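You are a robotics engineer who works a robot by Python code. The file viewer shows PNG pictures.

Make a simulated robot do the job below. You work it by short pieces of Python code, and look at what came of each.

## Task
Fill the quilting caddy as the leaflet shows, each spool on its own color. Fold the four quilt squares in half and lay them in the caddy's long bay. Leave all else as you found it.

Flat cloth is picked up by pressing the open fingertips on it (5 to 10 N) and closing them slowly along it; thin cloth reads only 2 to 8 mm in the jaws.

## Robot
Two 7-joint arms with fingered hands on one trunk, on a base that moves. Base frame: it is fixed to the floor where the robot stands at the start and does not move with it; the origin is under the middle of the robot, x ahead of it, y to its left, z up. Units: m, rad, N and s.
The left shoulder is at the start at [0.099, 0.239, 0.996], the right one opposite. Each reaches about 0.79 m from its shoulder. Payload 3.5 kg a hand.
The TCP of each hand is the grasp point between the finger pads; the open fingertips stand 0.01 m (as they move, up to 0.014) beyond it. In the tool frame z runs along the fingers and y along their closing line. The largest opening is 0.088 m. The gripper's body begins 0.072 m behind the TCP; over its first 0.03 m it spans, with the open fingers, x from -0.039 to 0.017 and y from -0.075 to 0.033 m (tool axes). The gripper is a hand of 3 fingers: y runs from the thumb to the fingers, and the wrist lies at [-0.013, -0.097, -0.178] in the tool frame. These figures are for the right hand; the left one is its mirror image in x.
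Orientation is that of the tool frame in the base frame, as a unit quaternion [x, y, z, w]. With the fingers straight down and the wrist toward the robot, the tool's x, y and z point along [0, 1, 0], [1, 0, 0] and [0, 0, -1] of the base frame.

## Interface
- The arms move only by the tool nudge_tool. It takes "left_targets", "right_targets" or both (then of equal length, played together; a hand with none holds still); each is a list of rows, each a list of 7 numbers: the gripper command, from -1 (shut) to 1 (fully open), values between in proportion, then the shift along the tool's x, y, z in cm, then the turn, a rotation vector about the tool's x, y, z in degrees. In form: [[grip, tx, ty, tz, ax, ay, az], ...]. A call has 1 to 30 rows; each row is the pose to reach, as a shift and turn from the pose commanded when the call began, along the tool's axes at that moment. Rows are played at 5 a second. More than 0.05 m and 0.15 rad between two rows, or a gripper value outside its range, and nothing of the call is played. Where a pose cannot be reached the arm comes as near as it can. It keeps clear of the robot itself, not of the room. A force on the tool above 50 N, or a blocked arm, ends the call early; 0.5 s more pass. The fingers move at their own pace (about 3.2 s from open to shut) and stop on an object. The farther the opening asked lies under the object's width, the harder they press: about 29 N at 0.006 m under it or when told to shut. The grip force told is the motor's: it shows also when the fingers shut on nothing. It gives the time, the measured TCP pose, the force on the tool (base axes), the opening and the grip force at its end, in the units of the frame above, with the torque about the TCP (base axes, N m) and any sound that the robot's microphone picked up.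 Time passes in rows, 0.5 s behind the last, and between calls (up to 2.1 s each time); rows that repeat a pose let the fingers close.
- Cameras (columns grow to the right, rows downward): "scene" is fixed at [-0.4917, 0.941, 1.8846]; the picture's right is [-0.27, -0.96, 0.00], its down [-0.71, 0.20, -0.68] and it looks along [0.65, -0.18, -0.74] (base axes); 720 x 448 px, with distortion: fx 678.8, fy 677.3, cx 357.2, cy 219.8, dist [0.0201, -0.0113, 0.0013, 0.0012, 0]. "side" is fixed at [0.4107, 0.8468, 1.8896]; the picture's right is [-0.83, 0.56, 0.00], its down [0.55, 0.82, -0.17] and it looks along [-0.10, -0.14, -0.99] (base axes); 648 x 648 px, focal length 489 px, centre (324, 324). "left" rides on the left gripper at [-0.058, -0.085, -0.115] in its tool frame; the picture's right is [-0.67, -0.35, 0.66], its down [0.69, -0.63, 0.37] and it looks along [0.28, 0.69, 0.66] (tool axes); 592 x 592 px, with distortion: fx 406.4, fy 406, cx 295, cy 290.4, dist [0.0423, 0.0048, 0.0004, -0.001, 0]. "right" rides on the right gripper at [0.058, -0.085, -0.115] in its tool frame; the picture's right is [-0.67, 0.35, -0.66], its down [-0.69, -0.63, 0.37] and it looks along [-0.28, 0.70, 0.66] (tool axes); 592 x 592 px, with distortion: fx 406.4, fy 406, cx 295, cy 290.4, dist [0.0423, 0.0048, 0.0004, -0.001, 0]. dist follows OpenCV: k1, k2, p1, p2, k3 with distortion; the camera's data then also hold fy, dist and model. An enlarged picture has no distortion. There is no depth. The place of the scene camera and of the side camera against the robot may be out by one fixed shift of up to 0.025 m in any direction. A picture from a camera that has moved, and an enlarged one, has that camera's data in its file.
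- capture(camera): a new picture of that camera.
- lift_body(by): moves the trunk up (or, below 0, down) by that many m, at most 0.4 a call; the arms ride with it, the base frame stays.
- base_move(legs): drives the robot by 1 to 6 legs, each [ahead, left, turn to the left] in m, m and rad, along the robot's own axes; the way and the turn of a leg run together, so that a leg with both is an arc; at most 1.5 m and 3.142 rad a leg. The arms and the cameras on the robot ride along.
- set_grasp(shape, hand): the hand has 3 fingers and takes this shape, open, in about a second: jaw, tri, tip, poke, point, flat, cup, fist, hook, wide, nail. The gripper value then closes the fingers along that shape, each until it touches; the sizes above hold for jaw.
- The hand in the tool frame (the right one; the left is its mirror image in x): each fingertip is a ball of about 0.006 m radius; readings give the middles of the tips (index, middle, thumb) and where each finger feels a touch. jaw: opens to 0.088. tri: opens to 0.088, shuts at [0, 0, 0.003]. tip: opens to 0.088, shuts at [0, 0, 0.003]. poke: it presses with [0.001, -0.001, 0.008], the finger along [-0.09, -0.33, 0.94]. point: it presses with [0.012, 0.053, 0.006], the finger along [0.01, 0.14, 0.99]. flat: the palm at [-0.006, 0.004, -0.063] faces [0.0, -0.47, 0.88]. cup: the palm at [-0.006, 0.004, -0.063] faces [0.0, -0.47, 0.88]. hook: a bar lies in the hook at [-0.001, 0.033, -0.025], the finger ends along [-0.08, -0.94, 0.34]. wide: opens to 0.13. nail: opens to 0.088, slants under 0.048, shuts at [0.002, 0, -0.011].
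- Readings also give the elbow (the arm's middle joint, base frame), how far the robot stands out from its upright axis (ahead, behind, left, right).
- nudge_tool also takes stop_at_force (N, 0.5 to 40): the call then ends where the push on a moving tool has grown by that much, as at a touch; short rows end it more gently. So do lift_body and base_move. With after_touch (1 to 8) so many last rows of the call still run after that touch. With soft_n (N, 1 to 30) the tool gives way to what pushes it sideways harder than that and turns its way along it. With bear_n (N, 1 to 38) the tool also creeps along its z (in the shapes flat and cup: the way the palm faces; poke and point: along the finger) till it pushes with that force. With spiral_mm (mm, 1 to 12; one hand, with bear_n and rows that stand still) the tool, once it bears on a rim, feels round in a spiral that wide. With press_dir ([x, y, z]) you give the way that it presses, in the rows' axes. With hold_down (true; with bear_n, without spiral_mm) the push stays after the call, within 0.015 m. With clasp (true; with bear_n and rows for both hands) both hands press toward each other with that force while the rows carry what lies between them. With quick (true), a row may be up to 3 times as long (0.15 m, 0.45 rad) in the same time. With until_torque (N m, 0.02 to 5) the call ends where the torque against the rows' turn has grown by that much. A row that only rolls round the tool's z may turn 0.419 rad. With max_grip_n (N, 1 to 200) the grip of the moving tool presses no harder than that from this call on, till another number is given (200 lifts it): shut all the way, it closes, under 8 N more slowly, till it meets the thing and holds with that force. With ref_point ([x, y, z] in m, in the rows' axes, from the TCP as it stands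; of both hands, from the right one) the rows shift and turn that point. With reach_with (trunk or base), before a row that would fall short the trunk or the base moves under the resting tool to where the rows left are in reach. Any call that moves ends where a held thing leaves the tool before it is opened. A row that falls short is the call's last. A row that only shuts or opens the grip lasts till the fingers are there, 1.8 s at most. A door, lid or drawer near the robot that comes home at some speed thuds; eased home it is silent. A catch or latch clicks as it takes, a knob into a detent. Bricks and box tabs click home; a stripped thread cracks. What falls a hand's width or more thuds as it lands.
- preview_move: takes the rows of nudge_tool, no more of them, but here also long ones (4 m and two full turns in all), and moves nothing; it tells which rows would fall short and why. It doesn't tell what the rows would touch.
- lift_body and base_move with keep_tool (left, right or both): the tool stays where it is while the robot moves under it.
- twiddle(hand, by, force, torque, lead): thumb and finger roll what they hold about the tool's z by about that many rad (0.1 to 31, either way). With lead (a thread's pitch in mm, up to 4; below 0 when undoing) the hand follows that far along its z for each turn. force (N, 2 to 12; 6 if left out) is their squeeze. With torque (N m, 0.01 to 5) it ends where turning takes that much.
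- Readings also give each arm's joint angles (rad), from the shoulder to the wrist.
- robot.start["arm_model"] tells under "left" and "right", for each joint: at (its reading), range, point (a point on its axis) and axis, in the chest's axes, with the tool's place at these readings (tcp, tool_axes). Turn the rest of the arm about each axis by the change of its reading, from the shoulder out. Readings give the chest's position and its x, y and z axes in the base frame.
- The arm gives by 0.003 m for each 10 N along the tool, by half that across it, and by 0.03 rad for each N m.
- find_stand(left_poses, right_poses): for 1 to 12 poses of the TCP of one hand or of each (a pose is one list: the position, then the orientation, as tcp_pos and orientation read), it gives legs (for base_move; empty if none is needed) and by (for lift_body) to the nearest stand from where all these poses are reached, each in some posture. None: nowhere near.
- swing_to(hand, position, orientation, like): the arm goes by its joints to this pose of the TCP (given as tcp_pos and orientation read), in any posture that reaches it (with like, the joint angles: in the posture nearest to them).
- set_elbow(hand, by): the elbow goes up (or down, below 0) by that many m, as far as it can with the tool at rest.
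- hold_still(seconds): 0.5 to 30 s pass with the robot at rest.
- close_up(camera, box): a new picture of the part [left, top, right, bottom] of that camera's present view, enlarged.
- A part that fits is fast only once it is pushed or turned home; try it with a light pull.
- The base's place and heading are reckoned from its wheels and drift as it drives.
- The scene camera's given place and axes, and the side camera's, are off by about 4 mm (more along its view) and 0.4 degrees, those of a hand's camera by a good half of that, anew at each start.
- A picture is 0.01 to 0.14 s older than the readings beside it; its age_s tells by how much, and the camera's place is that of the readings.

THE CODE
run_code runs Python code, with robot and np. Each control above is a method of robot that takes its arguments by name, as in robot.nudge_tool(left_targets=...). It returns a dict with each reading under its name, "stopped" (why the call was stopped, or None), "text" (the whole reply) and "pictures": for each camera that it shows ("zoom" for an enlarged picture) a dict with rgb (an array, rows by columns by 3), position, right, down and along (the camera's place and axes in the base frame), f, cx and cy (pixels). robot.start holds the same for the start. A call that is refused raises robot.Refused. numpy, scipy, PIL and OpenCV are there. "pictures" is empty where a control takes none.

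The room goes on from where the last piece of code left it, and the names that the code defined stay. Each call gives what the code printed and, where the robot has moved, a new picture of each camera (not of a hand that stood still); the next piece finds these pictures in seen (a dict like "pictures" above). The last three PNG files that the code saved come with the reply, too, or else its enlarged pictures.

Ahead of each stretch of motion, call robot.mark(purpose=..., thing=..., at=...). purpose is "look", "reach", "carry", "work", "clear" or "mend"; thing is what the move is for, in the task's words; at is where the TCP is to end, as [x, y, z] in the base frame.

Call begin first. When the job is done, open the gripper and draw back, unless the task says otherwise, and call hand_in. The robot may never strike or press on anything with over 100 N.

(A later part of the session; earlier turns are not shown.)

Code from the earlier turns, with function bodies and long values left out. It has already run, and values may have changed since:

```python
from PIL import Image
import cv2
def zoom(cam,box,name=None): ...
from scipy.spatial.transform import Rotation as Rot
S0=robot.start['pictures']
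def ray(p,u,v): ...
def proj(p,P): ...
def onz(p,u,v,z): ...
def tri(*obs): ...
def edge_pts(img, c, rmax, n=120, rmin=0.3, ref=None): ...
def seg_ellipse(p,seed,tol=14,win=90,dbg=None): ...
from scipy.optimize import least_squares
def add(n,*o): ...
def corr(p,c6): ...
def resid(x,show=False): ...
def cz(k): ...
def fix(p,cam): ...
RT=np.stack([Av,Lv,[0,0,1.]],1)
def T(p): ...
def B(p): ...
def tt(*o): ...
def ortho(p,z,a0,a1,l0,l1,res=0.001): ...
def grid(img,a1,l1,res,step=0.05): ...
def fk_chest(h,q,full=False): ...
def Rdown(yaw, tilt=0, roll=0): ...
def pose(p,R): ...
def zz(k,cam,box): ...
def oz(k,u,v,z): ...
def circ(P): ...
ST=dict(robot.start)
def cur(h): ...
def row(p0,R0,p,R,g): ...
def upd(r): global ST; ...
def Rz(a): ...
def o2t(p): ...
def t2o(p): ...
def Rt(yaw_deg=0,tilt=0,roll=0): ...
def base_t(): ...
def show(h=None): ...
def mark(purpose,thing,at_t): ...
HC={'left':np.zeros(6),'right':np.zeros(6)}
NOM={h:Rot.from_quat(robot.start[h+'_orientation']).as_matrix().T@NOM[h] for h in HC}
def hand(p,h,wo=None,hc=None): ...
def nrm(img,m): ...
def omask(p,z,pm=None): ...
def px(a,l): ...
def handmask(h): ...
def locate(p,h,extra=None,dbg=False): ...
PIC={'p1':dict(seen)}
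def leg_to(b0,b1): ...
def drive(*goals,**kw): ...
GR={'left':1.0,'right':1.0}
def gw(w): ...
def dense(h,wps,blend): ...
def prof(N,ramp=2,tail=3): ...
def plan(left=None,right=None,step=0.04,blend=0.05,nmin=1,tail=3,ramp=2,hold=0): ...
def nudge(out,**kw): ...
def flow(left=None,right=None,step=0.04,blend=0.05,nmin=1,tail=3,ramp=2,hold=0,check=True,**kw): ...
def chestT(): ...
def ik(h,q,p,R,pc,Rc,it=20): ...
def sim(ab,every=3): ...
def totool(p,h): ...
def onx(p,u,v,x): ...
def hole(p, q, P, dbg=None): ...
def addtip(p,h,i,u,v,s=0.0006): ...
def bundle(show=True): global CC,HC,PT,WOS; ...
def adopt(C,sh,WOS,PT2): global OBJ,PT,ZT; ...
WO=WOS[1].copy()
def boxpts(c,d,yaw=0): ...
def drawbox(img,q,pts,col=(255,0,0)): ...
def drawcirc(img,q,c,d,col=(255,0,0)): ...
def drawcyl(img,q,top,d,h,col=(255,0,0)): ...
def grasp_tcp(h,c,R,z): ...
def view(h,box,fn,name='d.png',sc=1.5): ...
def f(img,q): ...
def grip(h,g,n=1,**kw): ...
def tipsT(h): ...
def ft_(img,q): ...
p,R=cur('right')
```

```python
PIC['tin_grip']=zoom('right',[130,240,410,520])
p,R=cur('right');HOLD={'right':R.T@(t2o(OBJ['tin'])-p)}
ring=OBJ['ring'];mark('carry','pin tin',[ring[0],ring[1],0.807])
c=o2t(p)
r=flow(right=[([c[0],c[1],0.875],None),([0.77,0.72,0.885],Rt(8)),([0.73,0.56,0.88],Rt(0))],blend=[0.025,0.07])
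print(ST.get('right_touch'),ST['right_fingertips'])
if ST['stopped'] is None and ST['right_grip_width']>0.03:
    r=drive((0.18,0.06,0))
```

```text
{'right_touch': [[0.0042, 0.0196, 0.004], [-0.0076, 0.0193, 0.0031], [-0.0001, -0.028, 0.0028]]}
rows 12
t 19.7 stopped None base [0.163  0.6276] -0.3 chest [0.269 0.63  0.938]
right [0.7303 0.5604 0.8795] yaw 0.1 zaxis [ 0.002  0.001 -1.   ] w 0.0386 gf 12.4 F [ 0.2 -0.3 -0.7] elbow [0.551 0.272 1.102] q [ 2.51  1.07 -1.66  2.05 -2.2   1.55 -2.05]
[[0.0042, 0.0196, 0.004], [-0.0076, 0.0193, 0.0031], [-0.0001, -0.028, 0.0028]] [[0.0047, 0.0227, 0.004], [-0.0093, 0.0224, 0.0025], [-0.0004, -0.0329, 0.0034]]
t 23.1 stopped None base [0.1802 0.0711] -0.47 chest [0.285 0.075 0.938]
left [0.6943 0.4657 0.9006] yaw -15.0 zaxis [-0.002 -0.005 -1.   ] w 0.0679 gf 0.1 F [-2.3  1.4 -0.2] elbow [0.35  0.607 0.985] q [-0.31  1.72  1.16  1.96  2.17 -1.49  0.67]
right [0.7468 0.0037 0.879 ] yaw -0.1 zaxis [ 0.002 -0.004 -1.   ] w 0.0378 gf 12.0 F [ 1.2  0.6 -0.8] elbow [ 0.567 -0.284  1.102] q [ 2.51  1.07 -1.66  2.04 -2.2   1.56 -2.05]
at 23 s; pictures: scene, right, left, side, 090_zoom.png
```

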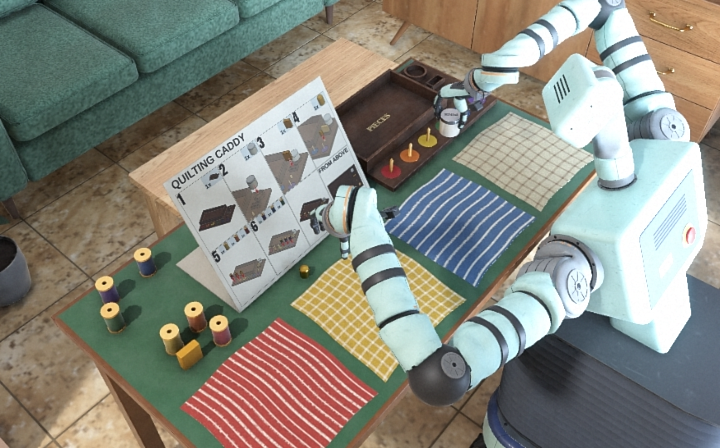

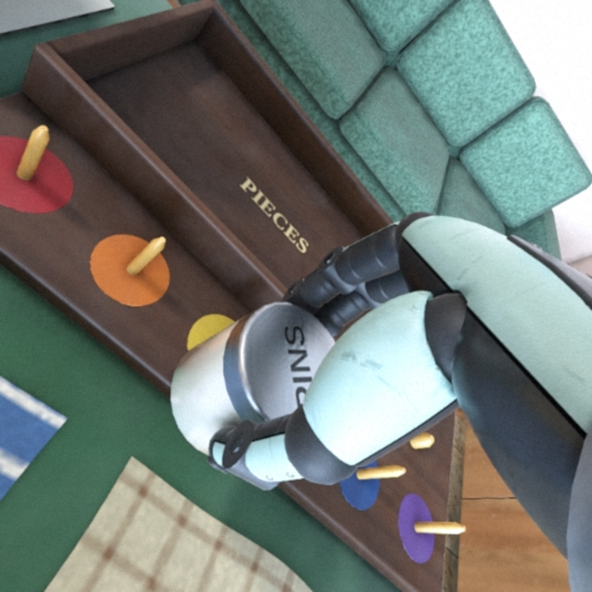

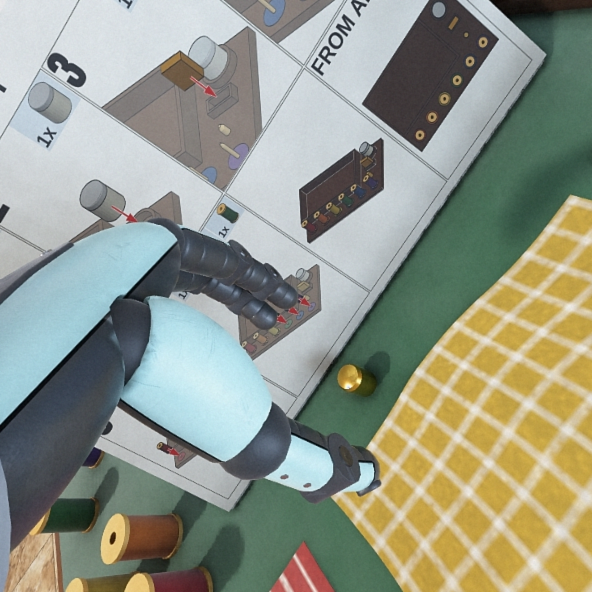

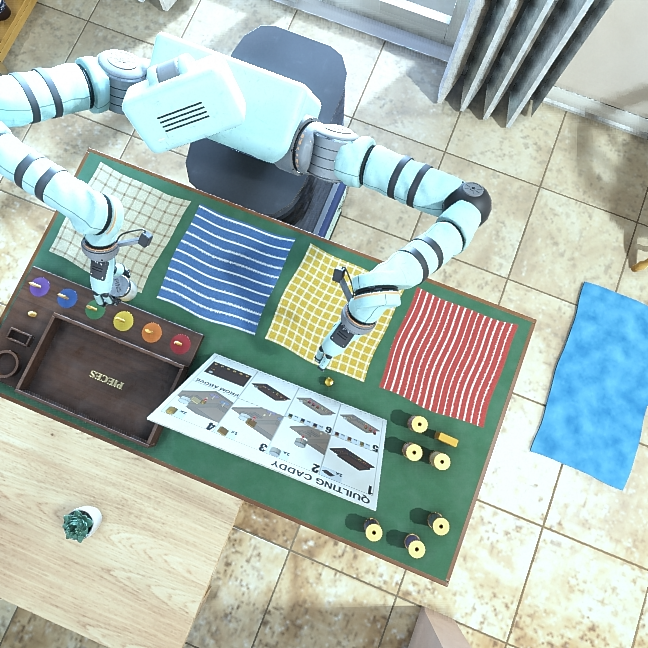

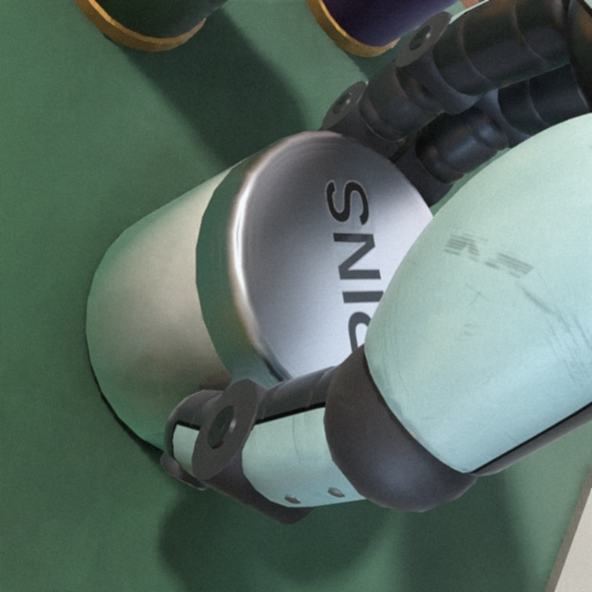

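```python
from scipy.ndimage import map_coordinates as mc
PIC['p5']=dict(seen)
def cpts(c,d,n=48,R=None):
    a=np.linspace(0,2*np.pi,n,endpoint=False);R=np.eye(3) if R is None else R
    return np.array(c)+d/2*np.stack([np.cos(a),np.sin(a),0*a],1)@R.T, np.stack([-np.sin(a),np.cos(a),0*a],1)@R.T
def fit_edges(views,x0,prior,widths=(10,6,4,3,2),thr=2.5,name=None,verbose=True):
    # views: list of (rgb, mask or None, model(x)->(uv, uv_ahead))
    x=np.array(x0,float);x0=x.copy();labs=[cv2.GaussianBlur(cv2.cvtColor(v[0],cv2.COLOR_RGB2LAB).astype(np.float32),(0,0),0.9)*np.array([0.6,1,1],np.float32) for v in views]
    for w in widths:
        dat=[]
        for (rgb,mask,model),lab in zip(views,labs):
            uv,uv2=model(x);t=uv2-uv;t/=np.linalg.norm(t,axis=1)[:,None]+1e-12;n=np.c_[-t[:,1],t[:,0]];H,W=lab.shape[:2]
            ok=(uv[:,0]>3)&(uv[:,0]<W-4)&(uv[:,1]>3)&(uv[:,1]<H-4)
            if mask is not None: ok&=mask[np.clip(uv[:,1],0,H-1).astype(int),np.clip(uv[:,0],0,W-1).astype(int)]>0
            s=np.arange(-w-1,w+1.01,0.25);X=uv[:,None,:]+s[None,:,None]*n[:,None,:]
            val=np.stack([mc(lab[...,k],[X[...,1],X[...,0]],order=1,mode='nearest') for k in range(3)],-1)
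            g=np.linalg.norm(val[:,4:]-val[:,:-4],axis=-1);ss=s[2:-2];i=(g*np.exp(-0.5*(ss/(1.5*w))**2)).argmax(1);gm=g[np.arange(len(g)),i]
            ok&=(gm>thr)&(np.abs(ss[i])<w);dat.append((ok,uv+ss[i][:,None]*n,n))
        def f(x):
            r=[((v[2](x)[0]-tg)*n).sum(1)[ok]/0.7 for v,(ok,tg,n) in zip(views,dat)]
            return np.concatenate(r+[(x-x0)/np.array(prior)])
        sol=least_squares(f,x,loss='cauchy',x_scale=np.array(prior)*0.01);x=sol.x
    r=sol.fun[:-len(x)]*0.7
    if verbose:print('edges',len(r),'of',sum(len(d[0]) for d in dat),'median px %.2f'%np.median(np.abs(r)),'inliers',(np.abs(r)<1).sum())
    if name:
        ims=[]
        for (rgb,mask,model),(ok,tg,n) in zip(views,dat):
            im=cv2.resize(rgb,None,fx=1.5,fy=1.5,interpolation=cv2.INTER_CUBIC);uv=model(x)[0]
            for p_,o in zip(uv,ok):
                if np.abs(p_).max()<3000:cv2.circle(im,tuple(np.round((p_*1.5+0.25)*16).astype(int)),20,(255,0,0) if o else(0,0,255),-1,cv2.LINE_AA,4)
            ims.append(im)
        Hm=max(i.shape[0] for i in ims);Image.fromarray(np.hstack([np.pad(i,((0,Hm-i.shape[0]),(0,0),(0,0))) for i in ims])).save(name)
    return x
def mk(q,P,Tg): return proj(q,P),proj(q,P+Tg*1e-4)
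COL=['red','orange','yellow','green','blue','purple']
def polymask(polys,val=0):
    m=np.full((592,592),255-val,np.uint8)
    for p in polys:cv2.fillPoly(m,[np.array(p,np.int32)],val)
    return m
def hmask(h):
    poly=np.array([(255,300),(330,235),(400,205),(500,225),(592,280),(592,592),(545,592),(440,425),(340,495),(260,500),(190,480),(150,400),(170,345)])
    if h=='left':poly=np.c_[586-poly[:,0],poly[:,1]];poly[poly[:,0]<0,0]=0
    return polymask([poly])
DD=0.046
def wo_from(x,c,wo0):
    # small correction x=(dA,dL,dth) about table point c
    cw=B([c[0],c[1],0]);t=Rz(x[2])@(np.array([wo0[0],wo0[1],0])-cw)+cw+B([x[0],x[1],0]);return np.array([t[0],t[1],wo0[2]+x[2]])
def loc_circles(pics,circles,prior=(0.01,0.01,0.01,1e-5),widths=(14,8,5,3,2),name='d.png',masks=None):
    P,Tg=map(np.concatenate,zip(*[cpts(B(c),d) for c,d in circles]));c=np.mean([c for c,d in circles],0);wo0=WO.copy()
    def model(p,h):
        def m(x):
            q=hand(p,h,wo_from(x,c,wo0));q['position']=q['position']+[0,0,x[3]];uv,u2=mk(q,P,Tg);bad=(P-q['position'])@q['along']<0.03;uv[bad]=-100;return uv,u2
        return m
    x=fit_edges([(p['rgb'],hmask(h) if masks is None else masks[i],model(p,h)) for i,(p,h) in enumerate(pics)],np.zeros(4),prior,widths,name=name)
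    print('at',c[:2].round(3),'dA dL mm',(x[:2]*1000).round(1),'dth deg %.2f'%np.degrees(x[2]),'dz mm %.1f'%(x[3]*1000));return wo_from(x,c,wo0)
print('disc dia',[np.linalg.norm(oz('cad_side2',385,165,0.775)-oz('cad_side2',287,165,0.775))])
wl=locate(seen['left'],'left');print(wl)
DD=0.0455
WO=wl
wr=loc_circles([(seen['right'],'right')],[(OBJ['disc_'+c],DD) for c in COL]);print(wr)
wr2=loc_circles([(seen['right'],'right')],[(OBJ['disc_'+c],DD) for c in COL],prior=(0.01,0.01,0.01,0.005),name=None);print(wr2)
```

```text
disc dia [np.float64(0.04563416269988131)]
left corr 0.98 n 6882 at [0.694 0.44 ] shift vs WO mm [ -1.6 -10.4] dth deg 0.13
[ 0.0068 -0.0037  0.0064]
edges 150 of 288 median px 0.49 inliers 148
at [ 0.807 -0.053] dA dL mm [0.4 0.4] dth deg 0.30 dz mm -0.0
[ 0.0091 -0.0067  0.0116]
edges 150 of 288 median px 0.49 inliers 148
at [ 0.807 -0.053] dA dL mm [0.6 0.3] dth deg 0.27 dz mm -0.4
[ 0.0091 -0.0064  0.0112]
at 23 s; pictures: d.png
```

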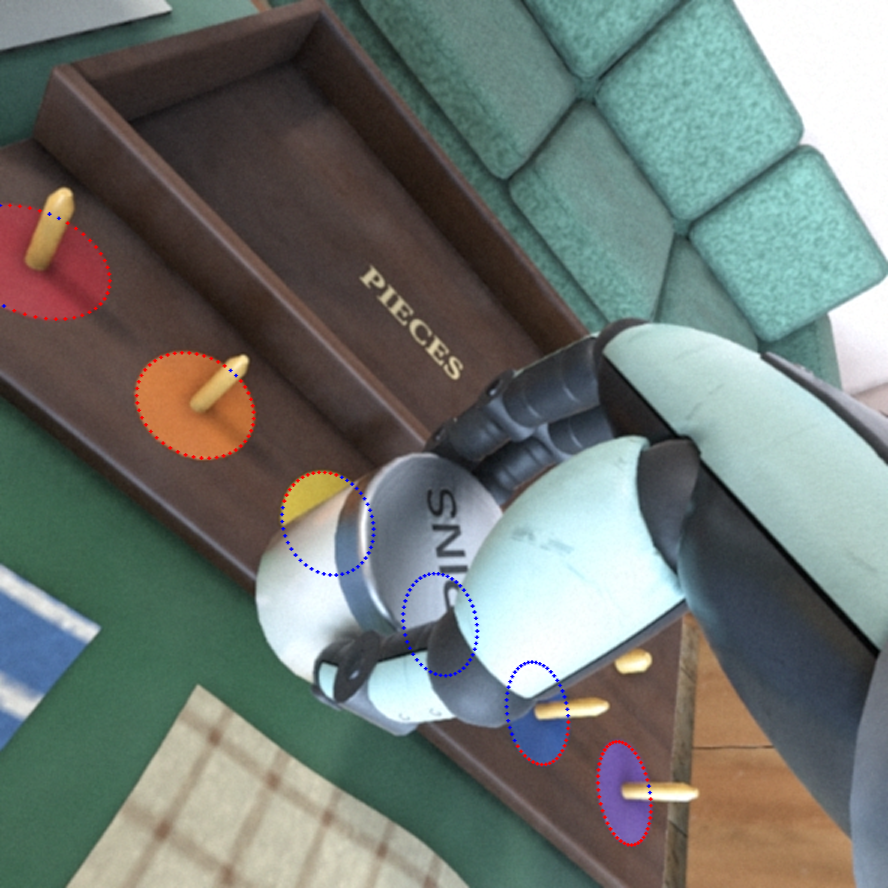

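```python
WO=wr
def toolcam(p,h):
    # camera in tool axes (independent of pose)
    q=dict(p);c=np.array([0.058 if h=='right' else -0.058,-0.085,-0.115]);q['position']=c+HC[h][:3];M=Rot.from_rotvec(HC[h][3:]).as_matrix()@NOM[h]
    q['right'],q['down'],q['along']=M.T;return q
for h in('left','right'):
    p,R=cur(h);print(h,'cam in tool',R.T@(seen[h]['position']-p))
def maskz(p,h,m):
    # mask of the full picture -> mask for the enlarged picture p
    H,W=p['rgb'].shape[:2];u,v=np.meshgrid(np.arange(W),np.arange(H));s=S0[h]
    return cv2.remap(m,((u-p['cx'])/p['f']*s['f']+s['cx']).astype(np.float32),((v-p['cy'])/p['f']*s['f']+s['cy']).astype(np.float32),cv2.INTER_NEAREST)
def fingermask(h,kind='tin'):
    poly=np.array({'tin':[(284,297),(330,245),(400,205),(592,280),(592,592),(440,425),(340,495),(260,500),(205,470),(203,435),(235,415),(285,410),(300,365),(325,335),(310,308)]}[kind])
    if h=='left':poly=np.c_[586-poly[:,0],poly[:,1]];poly[poly[:,0]<0,0]=0
    return polymask([poly])
def cylmodel(q,top,d,hh,x,rings=None,side=True,dside=None):
    # cylinder in tool axes; x = dx,dy,dz,rx,ry about the TCP-level point
    Rm=Rot.from_rotvec([x[3],x[4],0]).as_matrix();piv=np.array([top[0],top[1],0.003]);P=[];Tg=[]
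    cam=Rm.T@(q['position']-piv-x[:3])+piv;v=cam[:2]-top[:2];dist=np.linalg.norm(v);a0=np.arctan2(v[1],v[0]);da=np.arccos(d/2/dist)
    for z,dd,full in(rings or[(0,d,True),(hh,d,False)]):
        a=np.linspace(0,2*np.pi,48,endpoint=False) if full else np.linspace(a0-da,a0+da,26)
        P.append(top+np.c_[dd/2*np.cos(a),dd/2*np.sin(a),0*a+z]);Tg.append(np.c_[-np.sin(a),np.cos(a),0*a])
    if side:
        ds=d if dside is None else dside;da=np.arccos(ds/2/dist)
        for a in(a0-da,a0+da):
            z=np.linspace(0.15,0.85,12)*hh;P.append(top+np.c_[ds/2*np.cos(a)+0*z,ds/2*np.sin(a)+0*z,z]);Tg.append(np.tile([0,0,1.],(12,1)))
    P=(np.concatenate(P)-piv)@Rm.T+piv+x[:3];return mk(q,P,np.concatenate(Tg)@Rm.T)
def fit_held(p,h,top,d,hh,mask,name='d.png',prior=(0.002,0.002,0.0005,0.04,0.04),widths=(12,8,5,3),**kw):
    q=toolcam(p,h);x=fit_edges([(p['rgb'],maskz(p,h,mask),lambda x:cylmodel(q,top,d,hh,x,**kw))],np.zeros(5),prior,widths,thr=1.5,name=name)
    Rm=Rot.from_rotvec([x[3],x[4],0]).as_matrix();piv=np.array([top[0],top[1],0.003]);bot=Rm@(top+[0,0,hh]-piv)+piv+x[:3]
    print('shift mm',(x[:3]*1000).round(1),'tilt deg',np.degrees(x[3:]).round(1),'bottom in tool',bot.round(4));return bot,Rm
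rg=[(0.0005,0.0478,True),(0.045,0.048,False)]
b0,R0_=fit_held(PIC['tin_grip'],'right',HOLD['right'],0.048,0.045,fingermask('right'),name='d1.png',rings=rg)
w=zoom('right',[130,240,410,520]);b1,R1_=fit_held(w,'right',HOLD['right'],0.048,0.045,fingermask('right'),rings=rg)
```

```text
left cam in tool [-0.0585 -0.0858 -0.1143]
right cam in tool [ 0.0586 -0.0844 -0.1148]
edges 53 of 98 median px 0.47 inliers 41
shift mm [-0.5 -2.1 -3. ] tilt deg [0.  0.5] bottom in tool [-0.0011 -0.0031  0.0286]
edges 49 of 98 median px 0.27 inliers 41
shift mm [-1.  -1.7 -1.5] tilt deg [ 1.4 -0.4] bottom in tool [-0.002  -0.0034  0.0301]
at 23 s; pictures: d1.png, d.png
```

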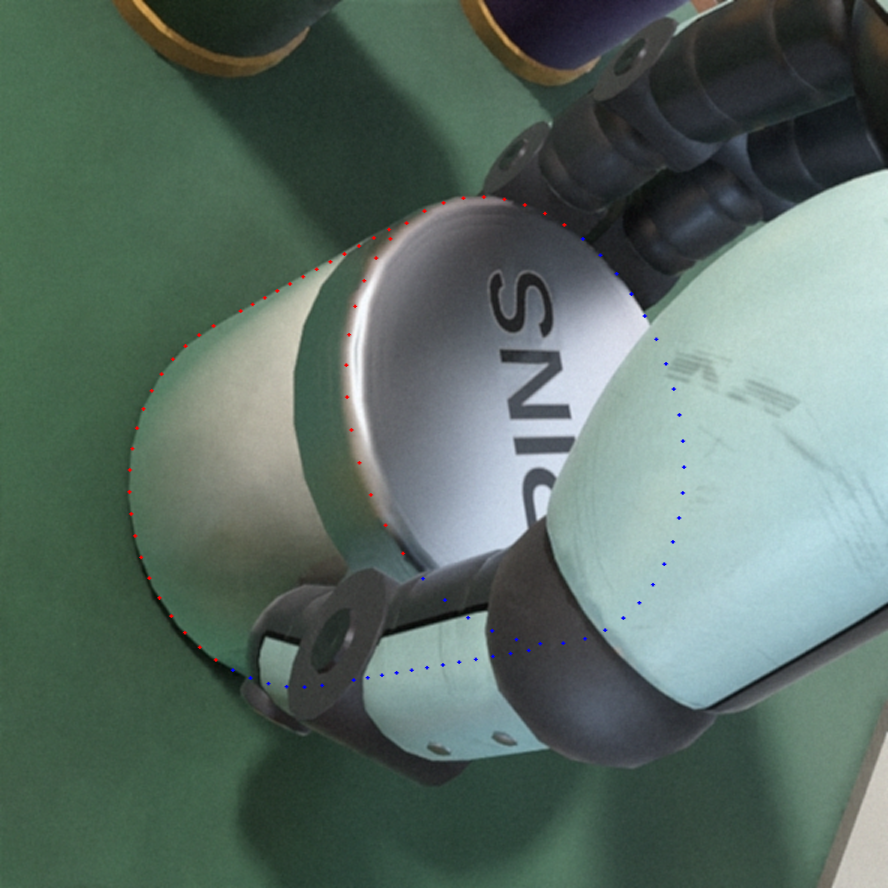

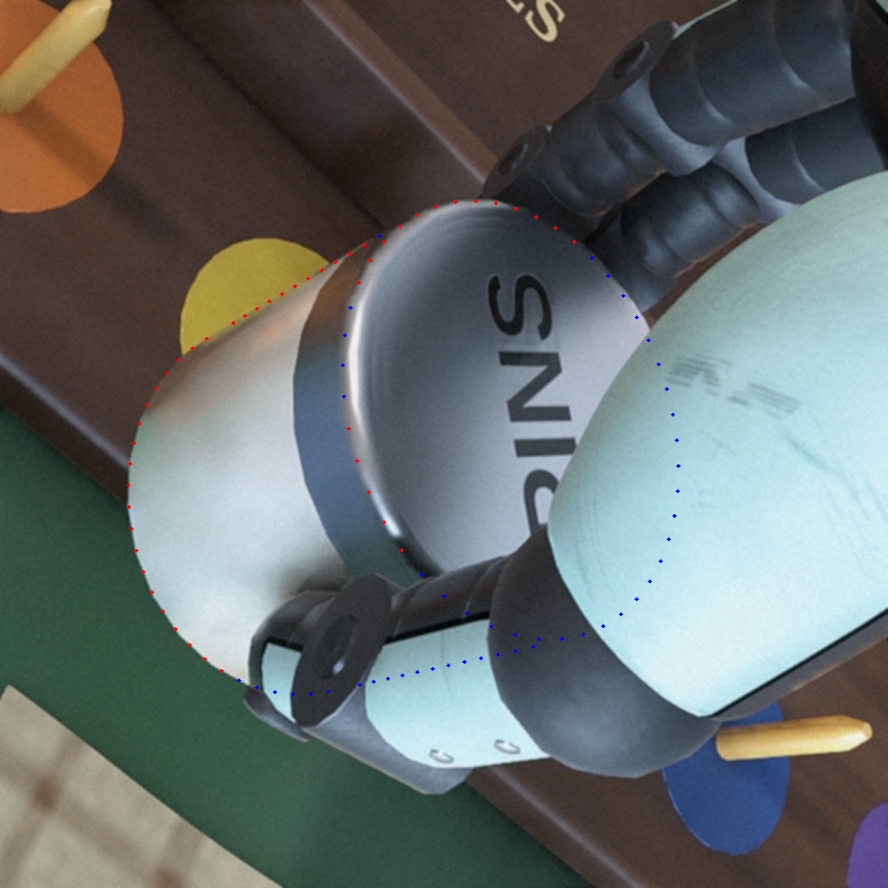

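```python
def camtool(p,h):
    # tool pose (table axes) as implied by a hand picture
    q=hand(p,h);qt=toolcam(p,h);M=np.stack([q[k] for k in('right','down','along')],1)@np.stack([qt[k] for k in('right','down','along')],1).T
    return T(q['position']-M@qt['position']),RT.T@M
pr=(0.002,0.002,1e-5,0.04,0.04)
b0,R0_=fit_held(PIC['tin_grip'],'right',HOLD['right'],0.048,0.045,fingermask('right'),name=None,rings=rg,prior=pr)
b1,R1_=fit_held(w,'right',HOLD['right'],0.048,0.045,fingermask('right'),rings=rg,prior=pr,name=None)
def tcp_for(seat,bot,R,zb): 
    Rw=RT.T@Rz(WO[2])@R;return np.array([seat[0],seat[1],zb])-Rw@bot
R=Rt(-3);hv=tcp_for(ring,b1,R,0.799);print(hv)
out,ab=plan(right=[([hv[0]-0.01,hv[1]+0.01,0.885],R),(hv,R)],blend=0.045);sim(ab)
print(robot.preview_move(**out)['text'])
print([ (o2t(p)).round(3).tolist() for p,_ in ab['right']])
```

```text
edges 47 of 98 median px 0.28 inliers 39
shift mm [-0.9 -0.4 -0. ] tilt deg [ 1.1 -0. ] bottom in tool [-0.0018 -0.0019  0.0317]
edges 48 of 98 median px 0.31 inliers 41
shift mm [-1.3 -0.9 -0. ] tilt deg [ 2.  -0.2] bottom in tool [-0.0023 -0.0028  0.0316]
[ 0.9977 -0.2119  0.8306]
right 0 [ 0.756 -0.014  0.879] elbow [ 0.573 -0.298  1.097] q [ 2.5   1.08 -1.67  2.01 -2.2   1.54 -2.08] err 0.000
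right 3 [ 0.833 -0.077  0.881] elbow [ 0.571 -0.322  1.077] q [ 2.42  1.15 -1.7   1.77 -2.14  1.4  -2.33] err 0.000
right 6 [ 0.92  -0.147  0.883] elbow [ 0.585 -0.318  1.056] q [ 2.32  1.12 -1.69  1.36 -1.99  1.28 -2.65] err 0.000
right 9 [ 0.991 -0.206  0.857] elbow [ 0.616 -0.284  1.019] q [ 2.18  0.96 -1.66  0.86 -1.81  1.17 -2.97] err 0.006
right 11 [ 0.998 -0.212  0.831] elbow [ 0.62  -0.282  1.006] q [ 2.14  0.94 -1.69  0.83 -1.78  1.11 -2.97] err 0.004
every row is in reach
right fingertips at the last pose, as now bent (base frame): [[0.959, 0.39, 0.826], [0.966, 0.378, 0.827], [0.915, 0.358, 0.828]]
[[0.756, -0.014, 0.879], [0.775, -0.03, 0.88], [0.804, -0.053, 0.88], [0.833, -0.077, 0.881], [0.862, -0.1, 0.882], [0.891, -0.124, 0.883], [0.92, -0.147, 0.883], [0.949, -0.171, 0.884], [0.977, -0.194, 0.877], [0.991, -0.206, 0.857], [0.996, -0.21, 0.84], [0.998, -0.212, 0.831]]
at 23 s; pictures: scene, side
```

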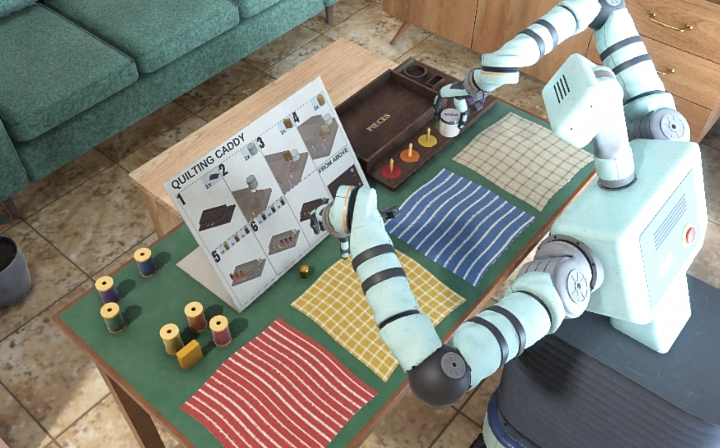

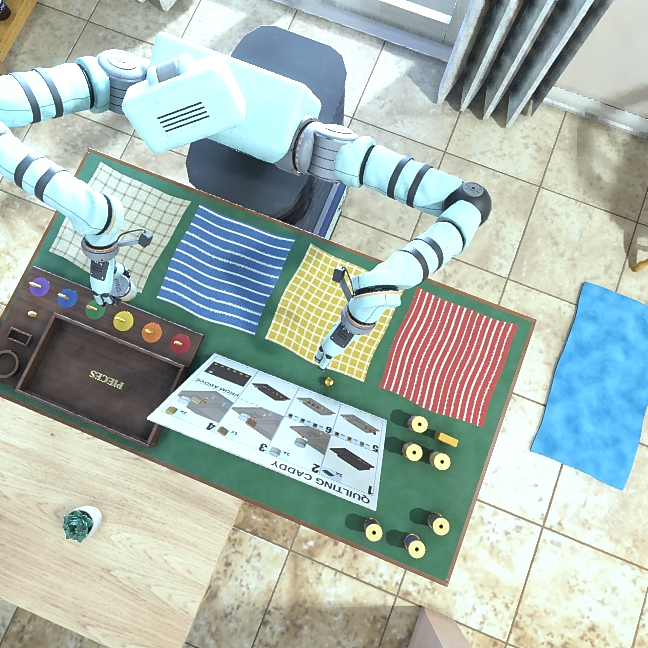

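```python
bot=np.array([-0.0019,-0.0023,0.0317])
R=Rt(-12);hv=tcp_for(ring,bot,R,0.799)
r=flow(right=[([hv[0]-0.006,hv[1]+0.003,0.885],R),(hv,R)],blend=0.045,tail=4);print(hv)
def fcad(img,q):
    drawcirc(img,q,ring,0.0505);drawcirc(img,q,ring,0.0625);drawcirc(img,q,ring-[0,0,0.0136],0.0625)
    drawbox(img,q,boxpts(OBJ['slot'],(0.0255,0.054,0.0136)))
w,q=view('right',[60,250,360,590],fcad)
```

```text
{'right_touch': [[0.0041, 0.0193, 0.0039], [-0.0075, 0.0194, 0.0022], [-0.0011, -0.0282, 0.0029]]}
rows 12
t 26.6 stopped None base [0.1794 0.057 ] -0.05 chest [0.285 0.06  0.938]
right [ 0.9974 -0.2134  0.8302] yaw -11.8 zaxis [ 0.003  0.003 -1.   ] w 0.0382 gf 12.2 F [1.8 1.9 1. ] elbow [ 0.617 -0.282  1.009] q [ 2.14  0.95 -1.66  0.87 -1.94  1.18 -2.78]
[ 0.9973 -0.2127  0.8307]
at 27 s; pictures: scene, right, side, d.png
```

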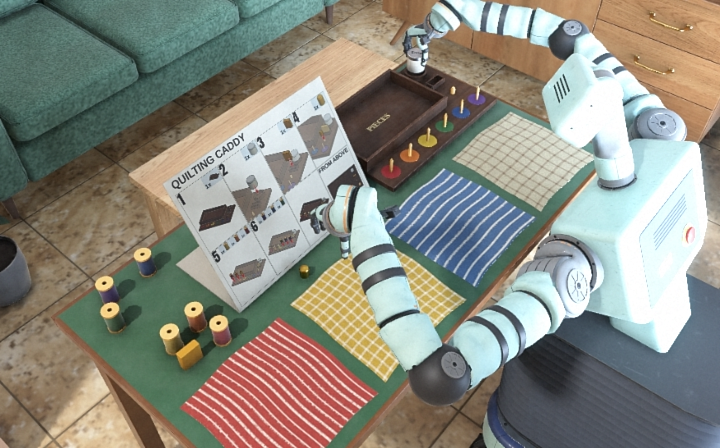

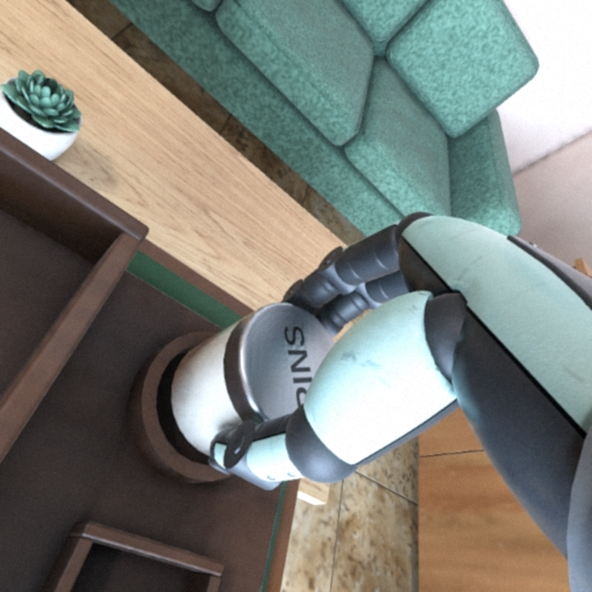

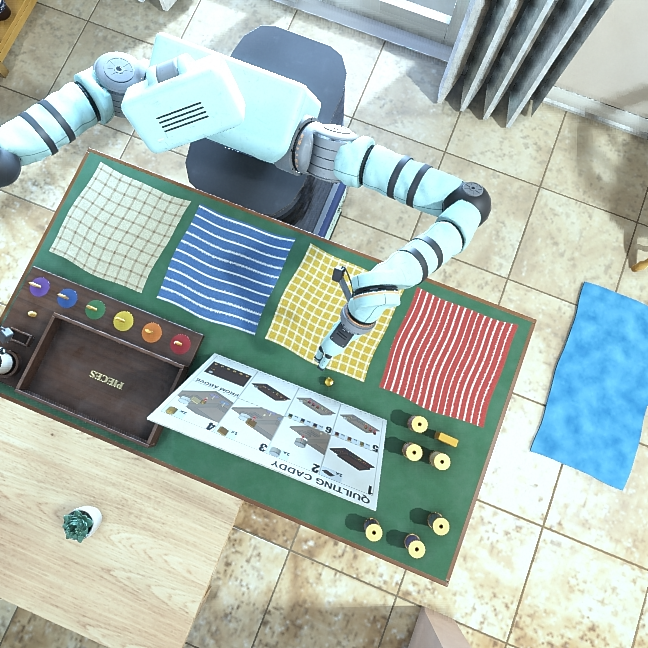

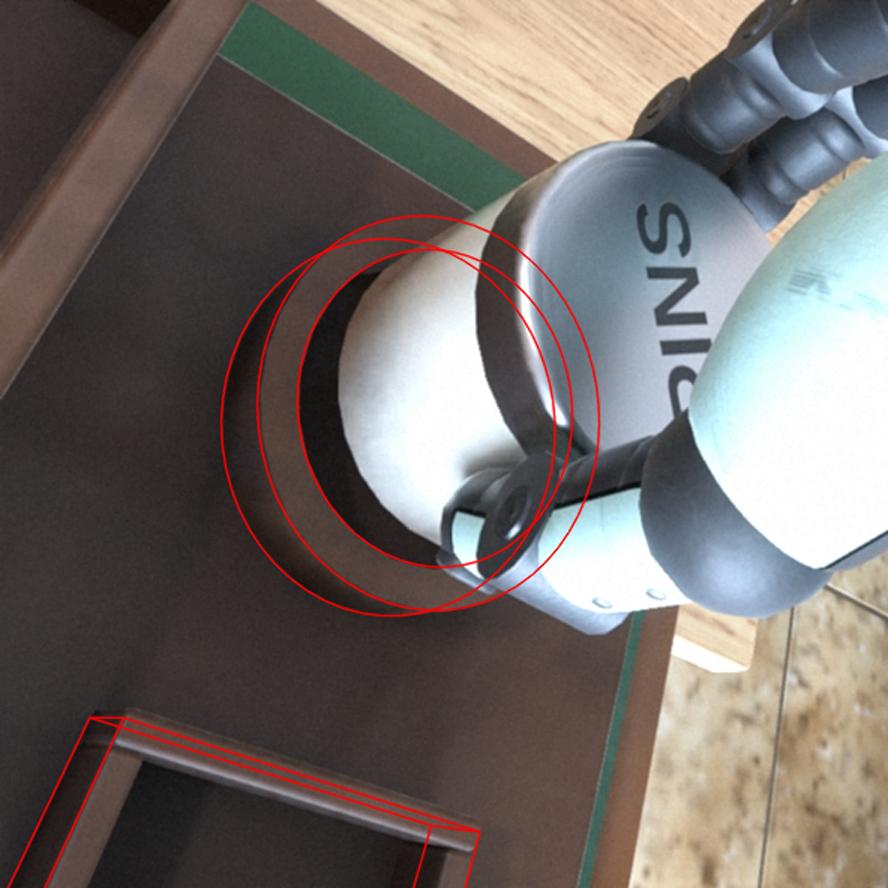

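```python
PIC['p6']=dict(seen)
m=polymask([[(178,352),(250,310),(330,235),(592,200),(592,592),(300,500),(205,470),(170,420),(166,385)]])
wo=loc_circles([(w,'right')],[(ring,0.0505)],prior=(0.003,0.003,1e-5,1e-5),widths=(8,5,3),masks=[maskz(w,'right',m)],name=None)
pt,Rw=camtool(w,'right');tb=pt+Rw@bot;print('tcp by cam',pt,'tin bottom',tb,'ring',ring)
def f2(img,q):
    drawcyl(img,q,tb+[0,0,0.045],0.048,0.045,(0,255,0));drawcirc(img,q,ring,0.0505);drawcirc(img,q,ring,0.0625)
view('scene',[380,35,460,95],f2,'d1.png',1.2);view('side',[0,330,60,390],f2,'d2.png',1.2);
```

```text
edges 16 of 48 median px 0.24 inliers 16
at [ 0.995 -0.214] dA dL mm [-0.   0.3] dth deg 0.00 dz mm -0.0
tcp by cam [ 0.9981 -0.2126  0.8297] tin bottom [ 0.9955 -0.2139  0.798 ] ring [ 0.9947 -0.2141  0.7887]
at 27 s; pictures: d1.png, d2.png
```

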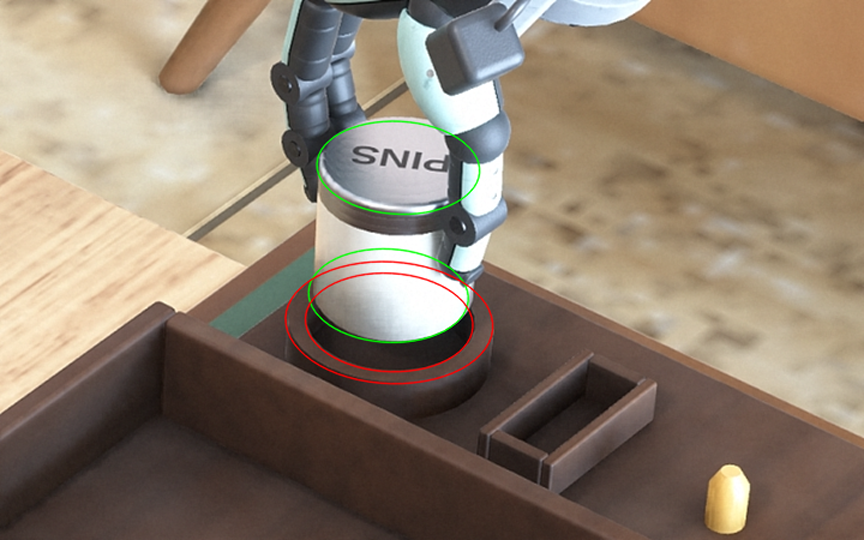

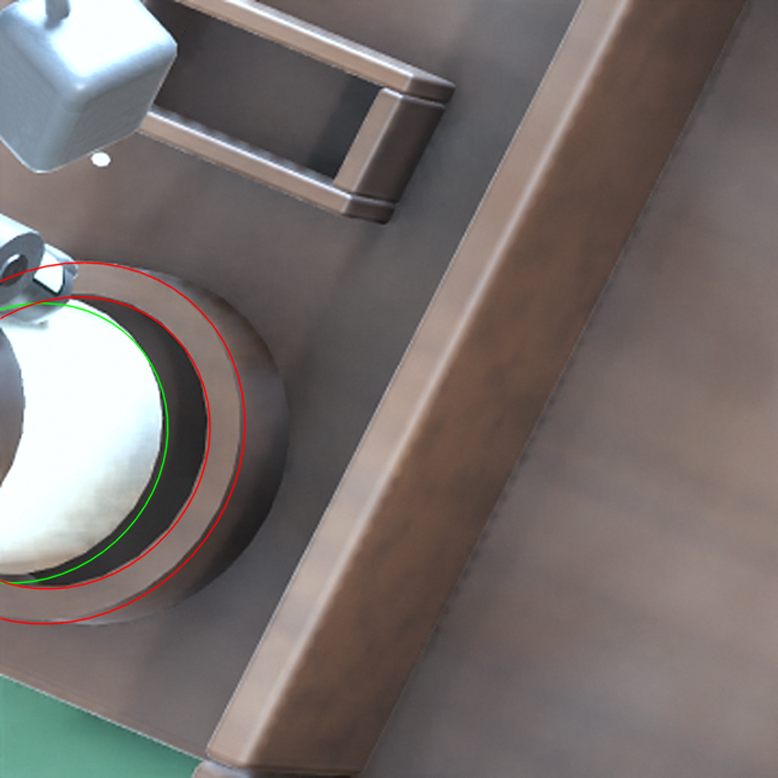

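```python
def rel(h,ds,g=None,**kw):
    # rows from table-axis shifts
    p,R=cur(h);Rw=RT.T@Rz(WO[2])@R;g=GR[h] if g is None else g
    rows=[[float(g if np.isscalar(g) else g[i])]+list(map(float,Rw.T@np.array(d)*100))+[0,0,0] for i,d in enumerate(ds)]
    r=nudge({h+'_targets':rows},**kw);show(h);return r
r=rel('right',[[0.0003,0.0002,-z] for z in(0.005,0.010,0.014,0.018,0.021,0.023,0.025,0.026)],stop_at_force=7)
print(r['text'].split('\n')[0])
```

```text
{'right_touch': [[0.0042, 0.0189, 0.0033], [-0.0081, 0.0184, 0.0025], [-0.0015, -0.0277, 0.0028]]}
t 28.5 stopped None base [0.1794 0.057 ] -0.05 chest [0.284 0.061 0.938]
right [ 0.9974 -0.2129  0.8072] yaw -12.0 zaxis [ 0.006  0.002 -1.   ] w 0.0382 gf 11.9 F [0.5 1.3 3.8] elbow [ 0.618 -0.284  0.998] q [ 2.1   0.94 -1.66  0.89 -1.95  1.14 -2.73]
time: 28.5
at 28 s; pictures: scene, right, side
```

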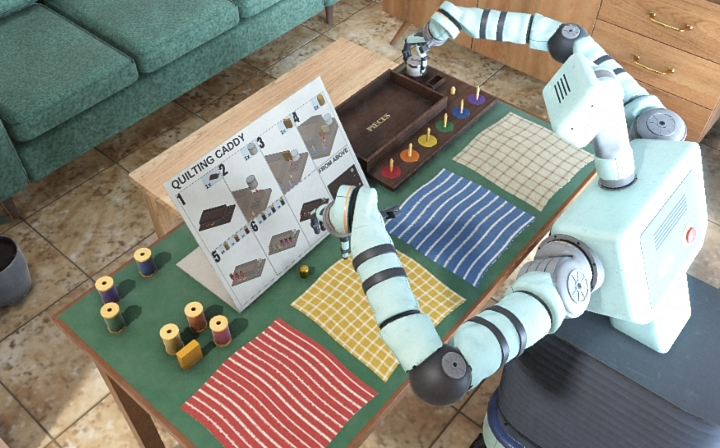

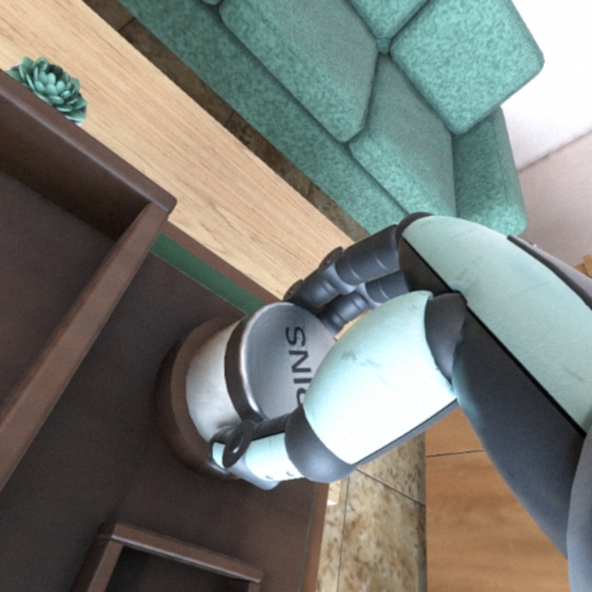

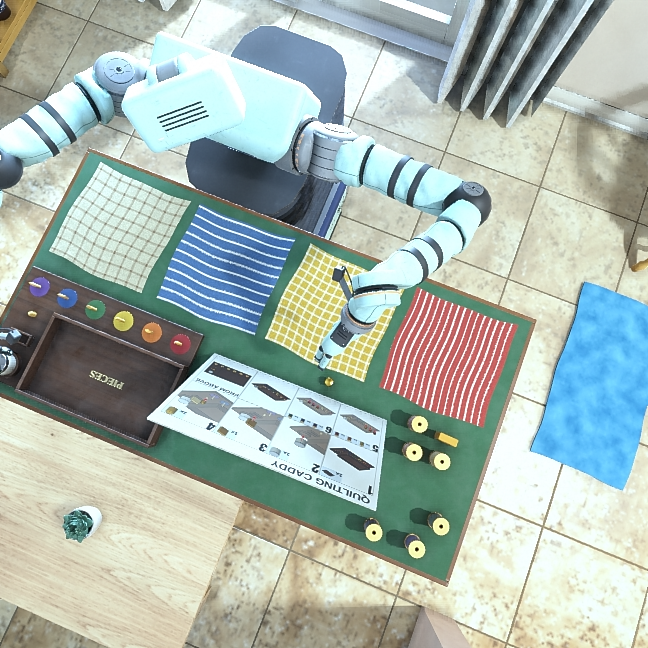

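```python
def release(h,w,up=0.0,n=3):
    r=nudge({h+'_targets':[[gw(w),0,0,0,0,0,0]]});return r
c=o2t(cur('right')[0]);mark('clear','pin tin',[0.72,-0.06,0.885])
release('right',0.062);show('right')
out,ab=plan(right=[([c[0],c[1],0.875],None),([0.72,-0.06,0.885],Rt(0),gw(0.032))],left=[([0.71,0.24,0.88],Rt(-42),gw(0.047))],blend=0.03)
print(robot.preview_move(**out)['text']);print(np.array(out['right_targets']).round(2))
```

```text
{'left_mean force': [-1.38, -0.93, 1.2], 'right_mean force': [-0.18, 2.03, 0.38]}
t 30.6 stopped None base [0.1794 0.057 ] -0.05 chest [0.285 0.06  0.938]
right [ 0.998 -0.213  0.807] yaw -11.8 zaxis [ 0.003  0.003 -1.   ] w 0.064 gf 0.1 F [ 1.   1.9 -0.3] elbow [ 0.618 -0.284  0.999] q [ 2.11  0.94 -1.66  0.89 -1.95  1.14 -2.74]
every row is in reach
left fingertips at the last pose, as now bent (base frame): [[0.493, 0.585, 0.876], [0.495, 0.599, 0.877], [0.415, 0.602, 0.877]]
right fingertips at the last pose, as now bent (base frame): [[0.655, 0.376, 0.879], [0.663, 0.363, 0.88], [0.594, 0.33, 0.88]]
[[  0.41   0.01  -0.01  -1.31  -0.     0.     0.  ]
 [  0.41   0.02  -0.02  -3.94  -0.     0.     0.  ]
 [ -0.27   0.66  -2.11  -6.8    0.01  -0.01  -0.69]
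 [ -0.27   1.81  -5.86  -7.     0.03  -0.04  -2.27]
 [ -0.27   2.97  -9.63  -7.13   0.05  -0.07  -3.74]
 [ -0.27   4.12 -13.39  -7.25   0.06  -0.09  -5.21]
 [ -0.27   5.28 -17.15  -7.38   0.08  -0.12  -6.68]
 [ -0.27   6.43 -20.92  -7.51   0.1   -0.14  -8.14]
 [ -0.27   7.59 -24.68  -7.64   0.12  -0.17  -9.61]
 [ -0.27   8.45 -27.5   -7.73   0.13  -0.19 -10.71]
 [ -0.27   9.03 -29.38  -7.8    0.14  -0.2  -11.45]
 [ -0.27   9.32 -30.32  -7.83   0.15  -0.21 -11.81]]
at 31 s; pictures: scene, right, side
```

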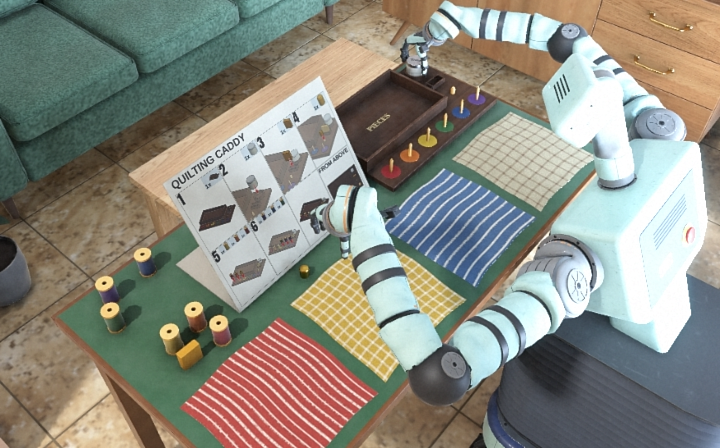

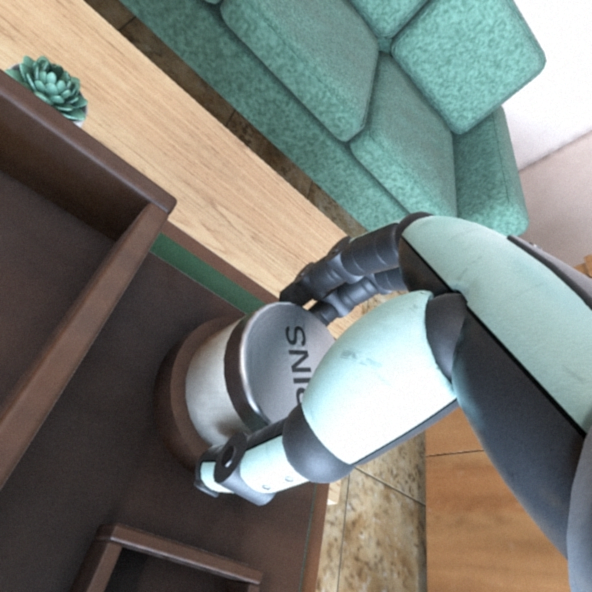

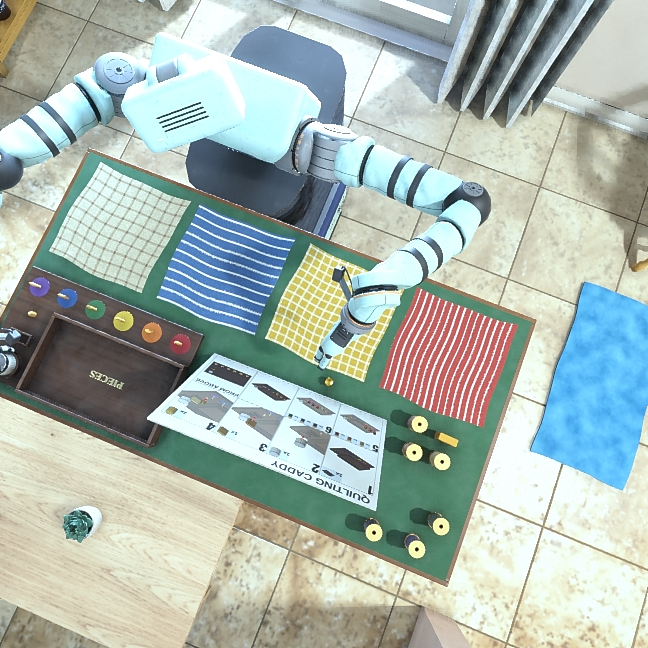

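```python
r=nudge(out);show()
if ST['stopped'] is None:
    mark('reach','yellow spool',[0.827,0.76,0.804])
    r=drive((0.175,0.62,0))
```

```text
t 34.2 stopped None base [0.1794 0.057 ] -0.05 chest [0.284 0.06  0.939]
left [0.7102 0.2395 0.8798] yaw -42.2 zaxis [ 0.    -0.002 -1.   ] w 0.046 gf 0.0 F [-0.8  0.8  1.6] elbow [0.448 0.526 1.074] q [-0.4   2.23  1.12  2.03  2.18 -0.98  0.5 ]
right [ 0.7206 -0.0591  0.8823] yaw 0.0 zaxis [-0.002 -0.001 -1.   ] w 0.0324 gf 0.0 F [ 1.9 -0.3 -0.4] elbow [ 0.538 -0.347  1.095] q [ 2.5   1.27 -1.64  2.21 -2.2   1.58 -2.1 ]
t 37.8 stopped None base [0.1717 0.6248] 0.41 chest [0.277 0.625 0.939]
left [0.7022 0.8071 0.8798] yaw -41.8 zaxis [ 0.    -0.002 -1.   ] w 0.046 gf 0.1 F [-1.2  0.8  1.5] elbow [0.437 1.091 1.074] q [-0.4   2.23  1.12  2.03  2.18 -0.98  0.5 ]
right [0.7146 0.5086 0.8829] yaw 0.4 zaxis [-0.002 -0.001 -1.   ] w 0.0324 gf 0.0 F [ 1.5 -0.1 -0.5] elbow [0.534 0.22  1.096] q [ 2.51  1.27 -1.64  2.21 -2.2   1.58 -2.1 ]
at 38 s; pictures: scene, right, left, side
```

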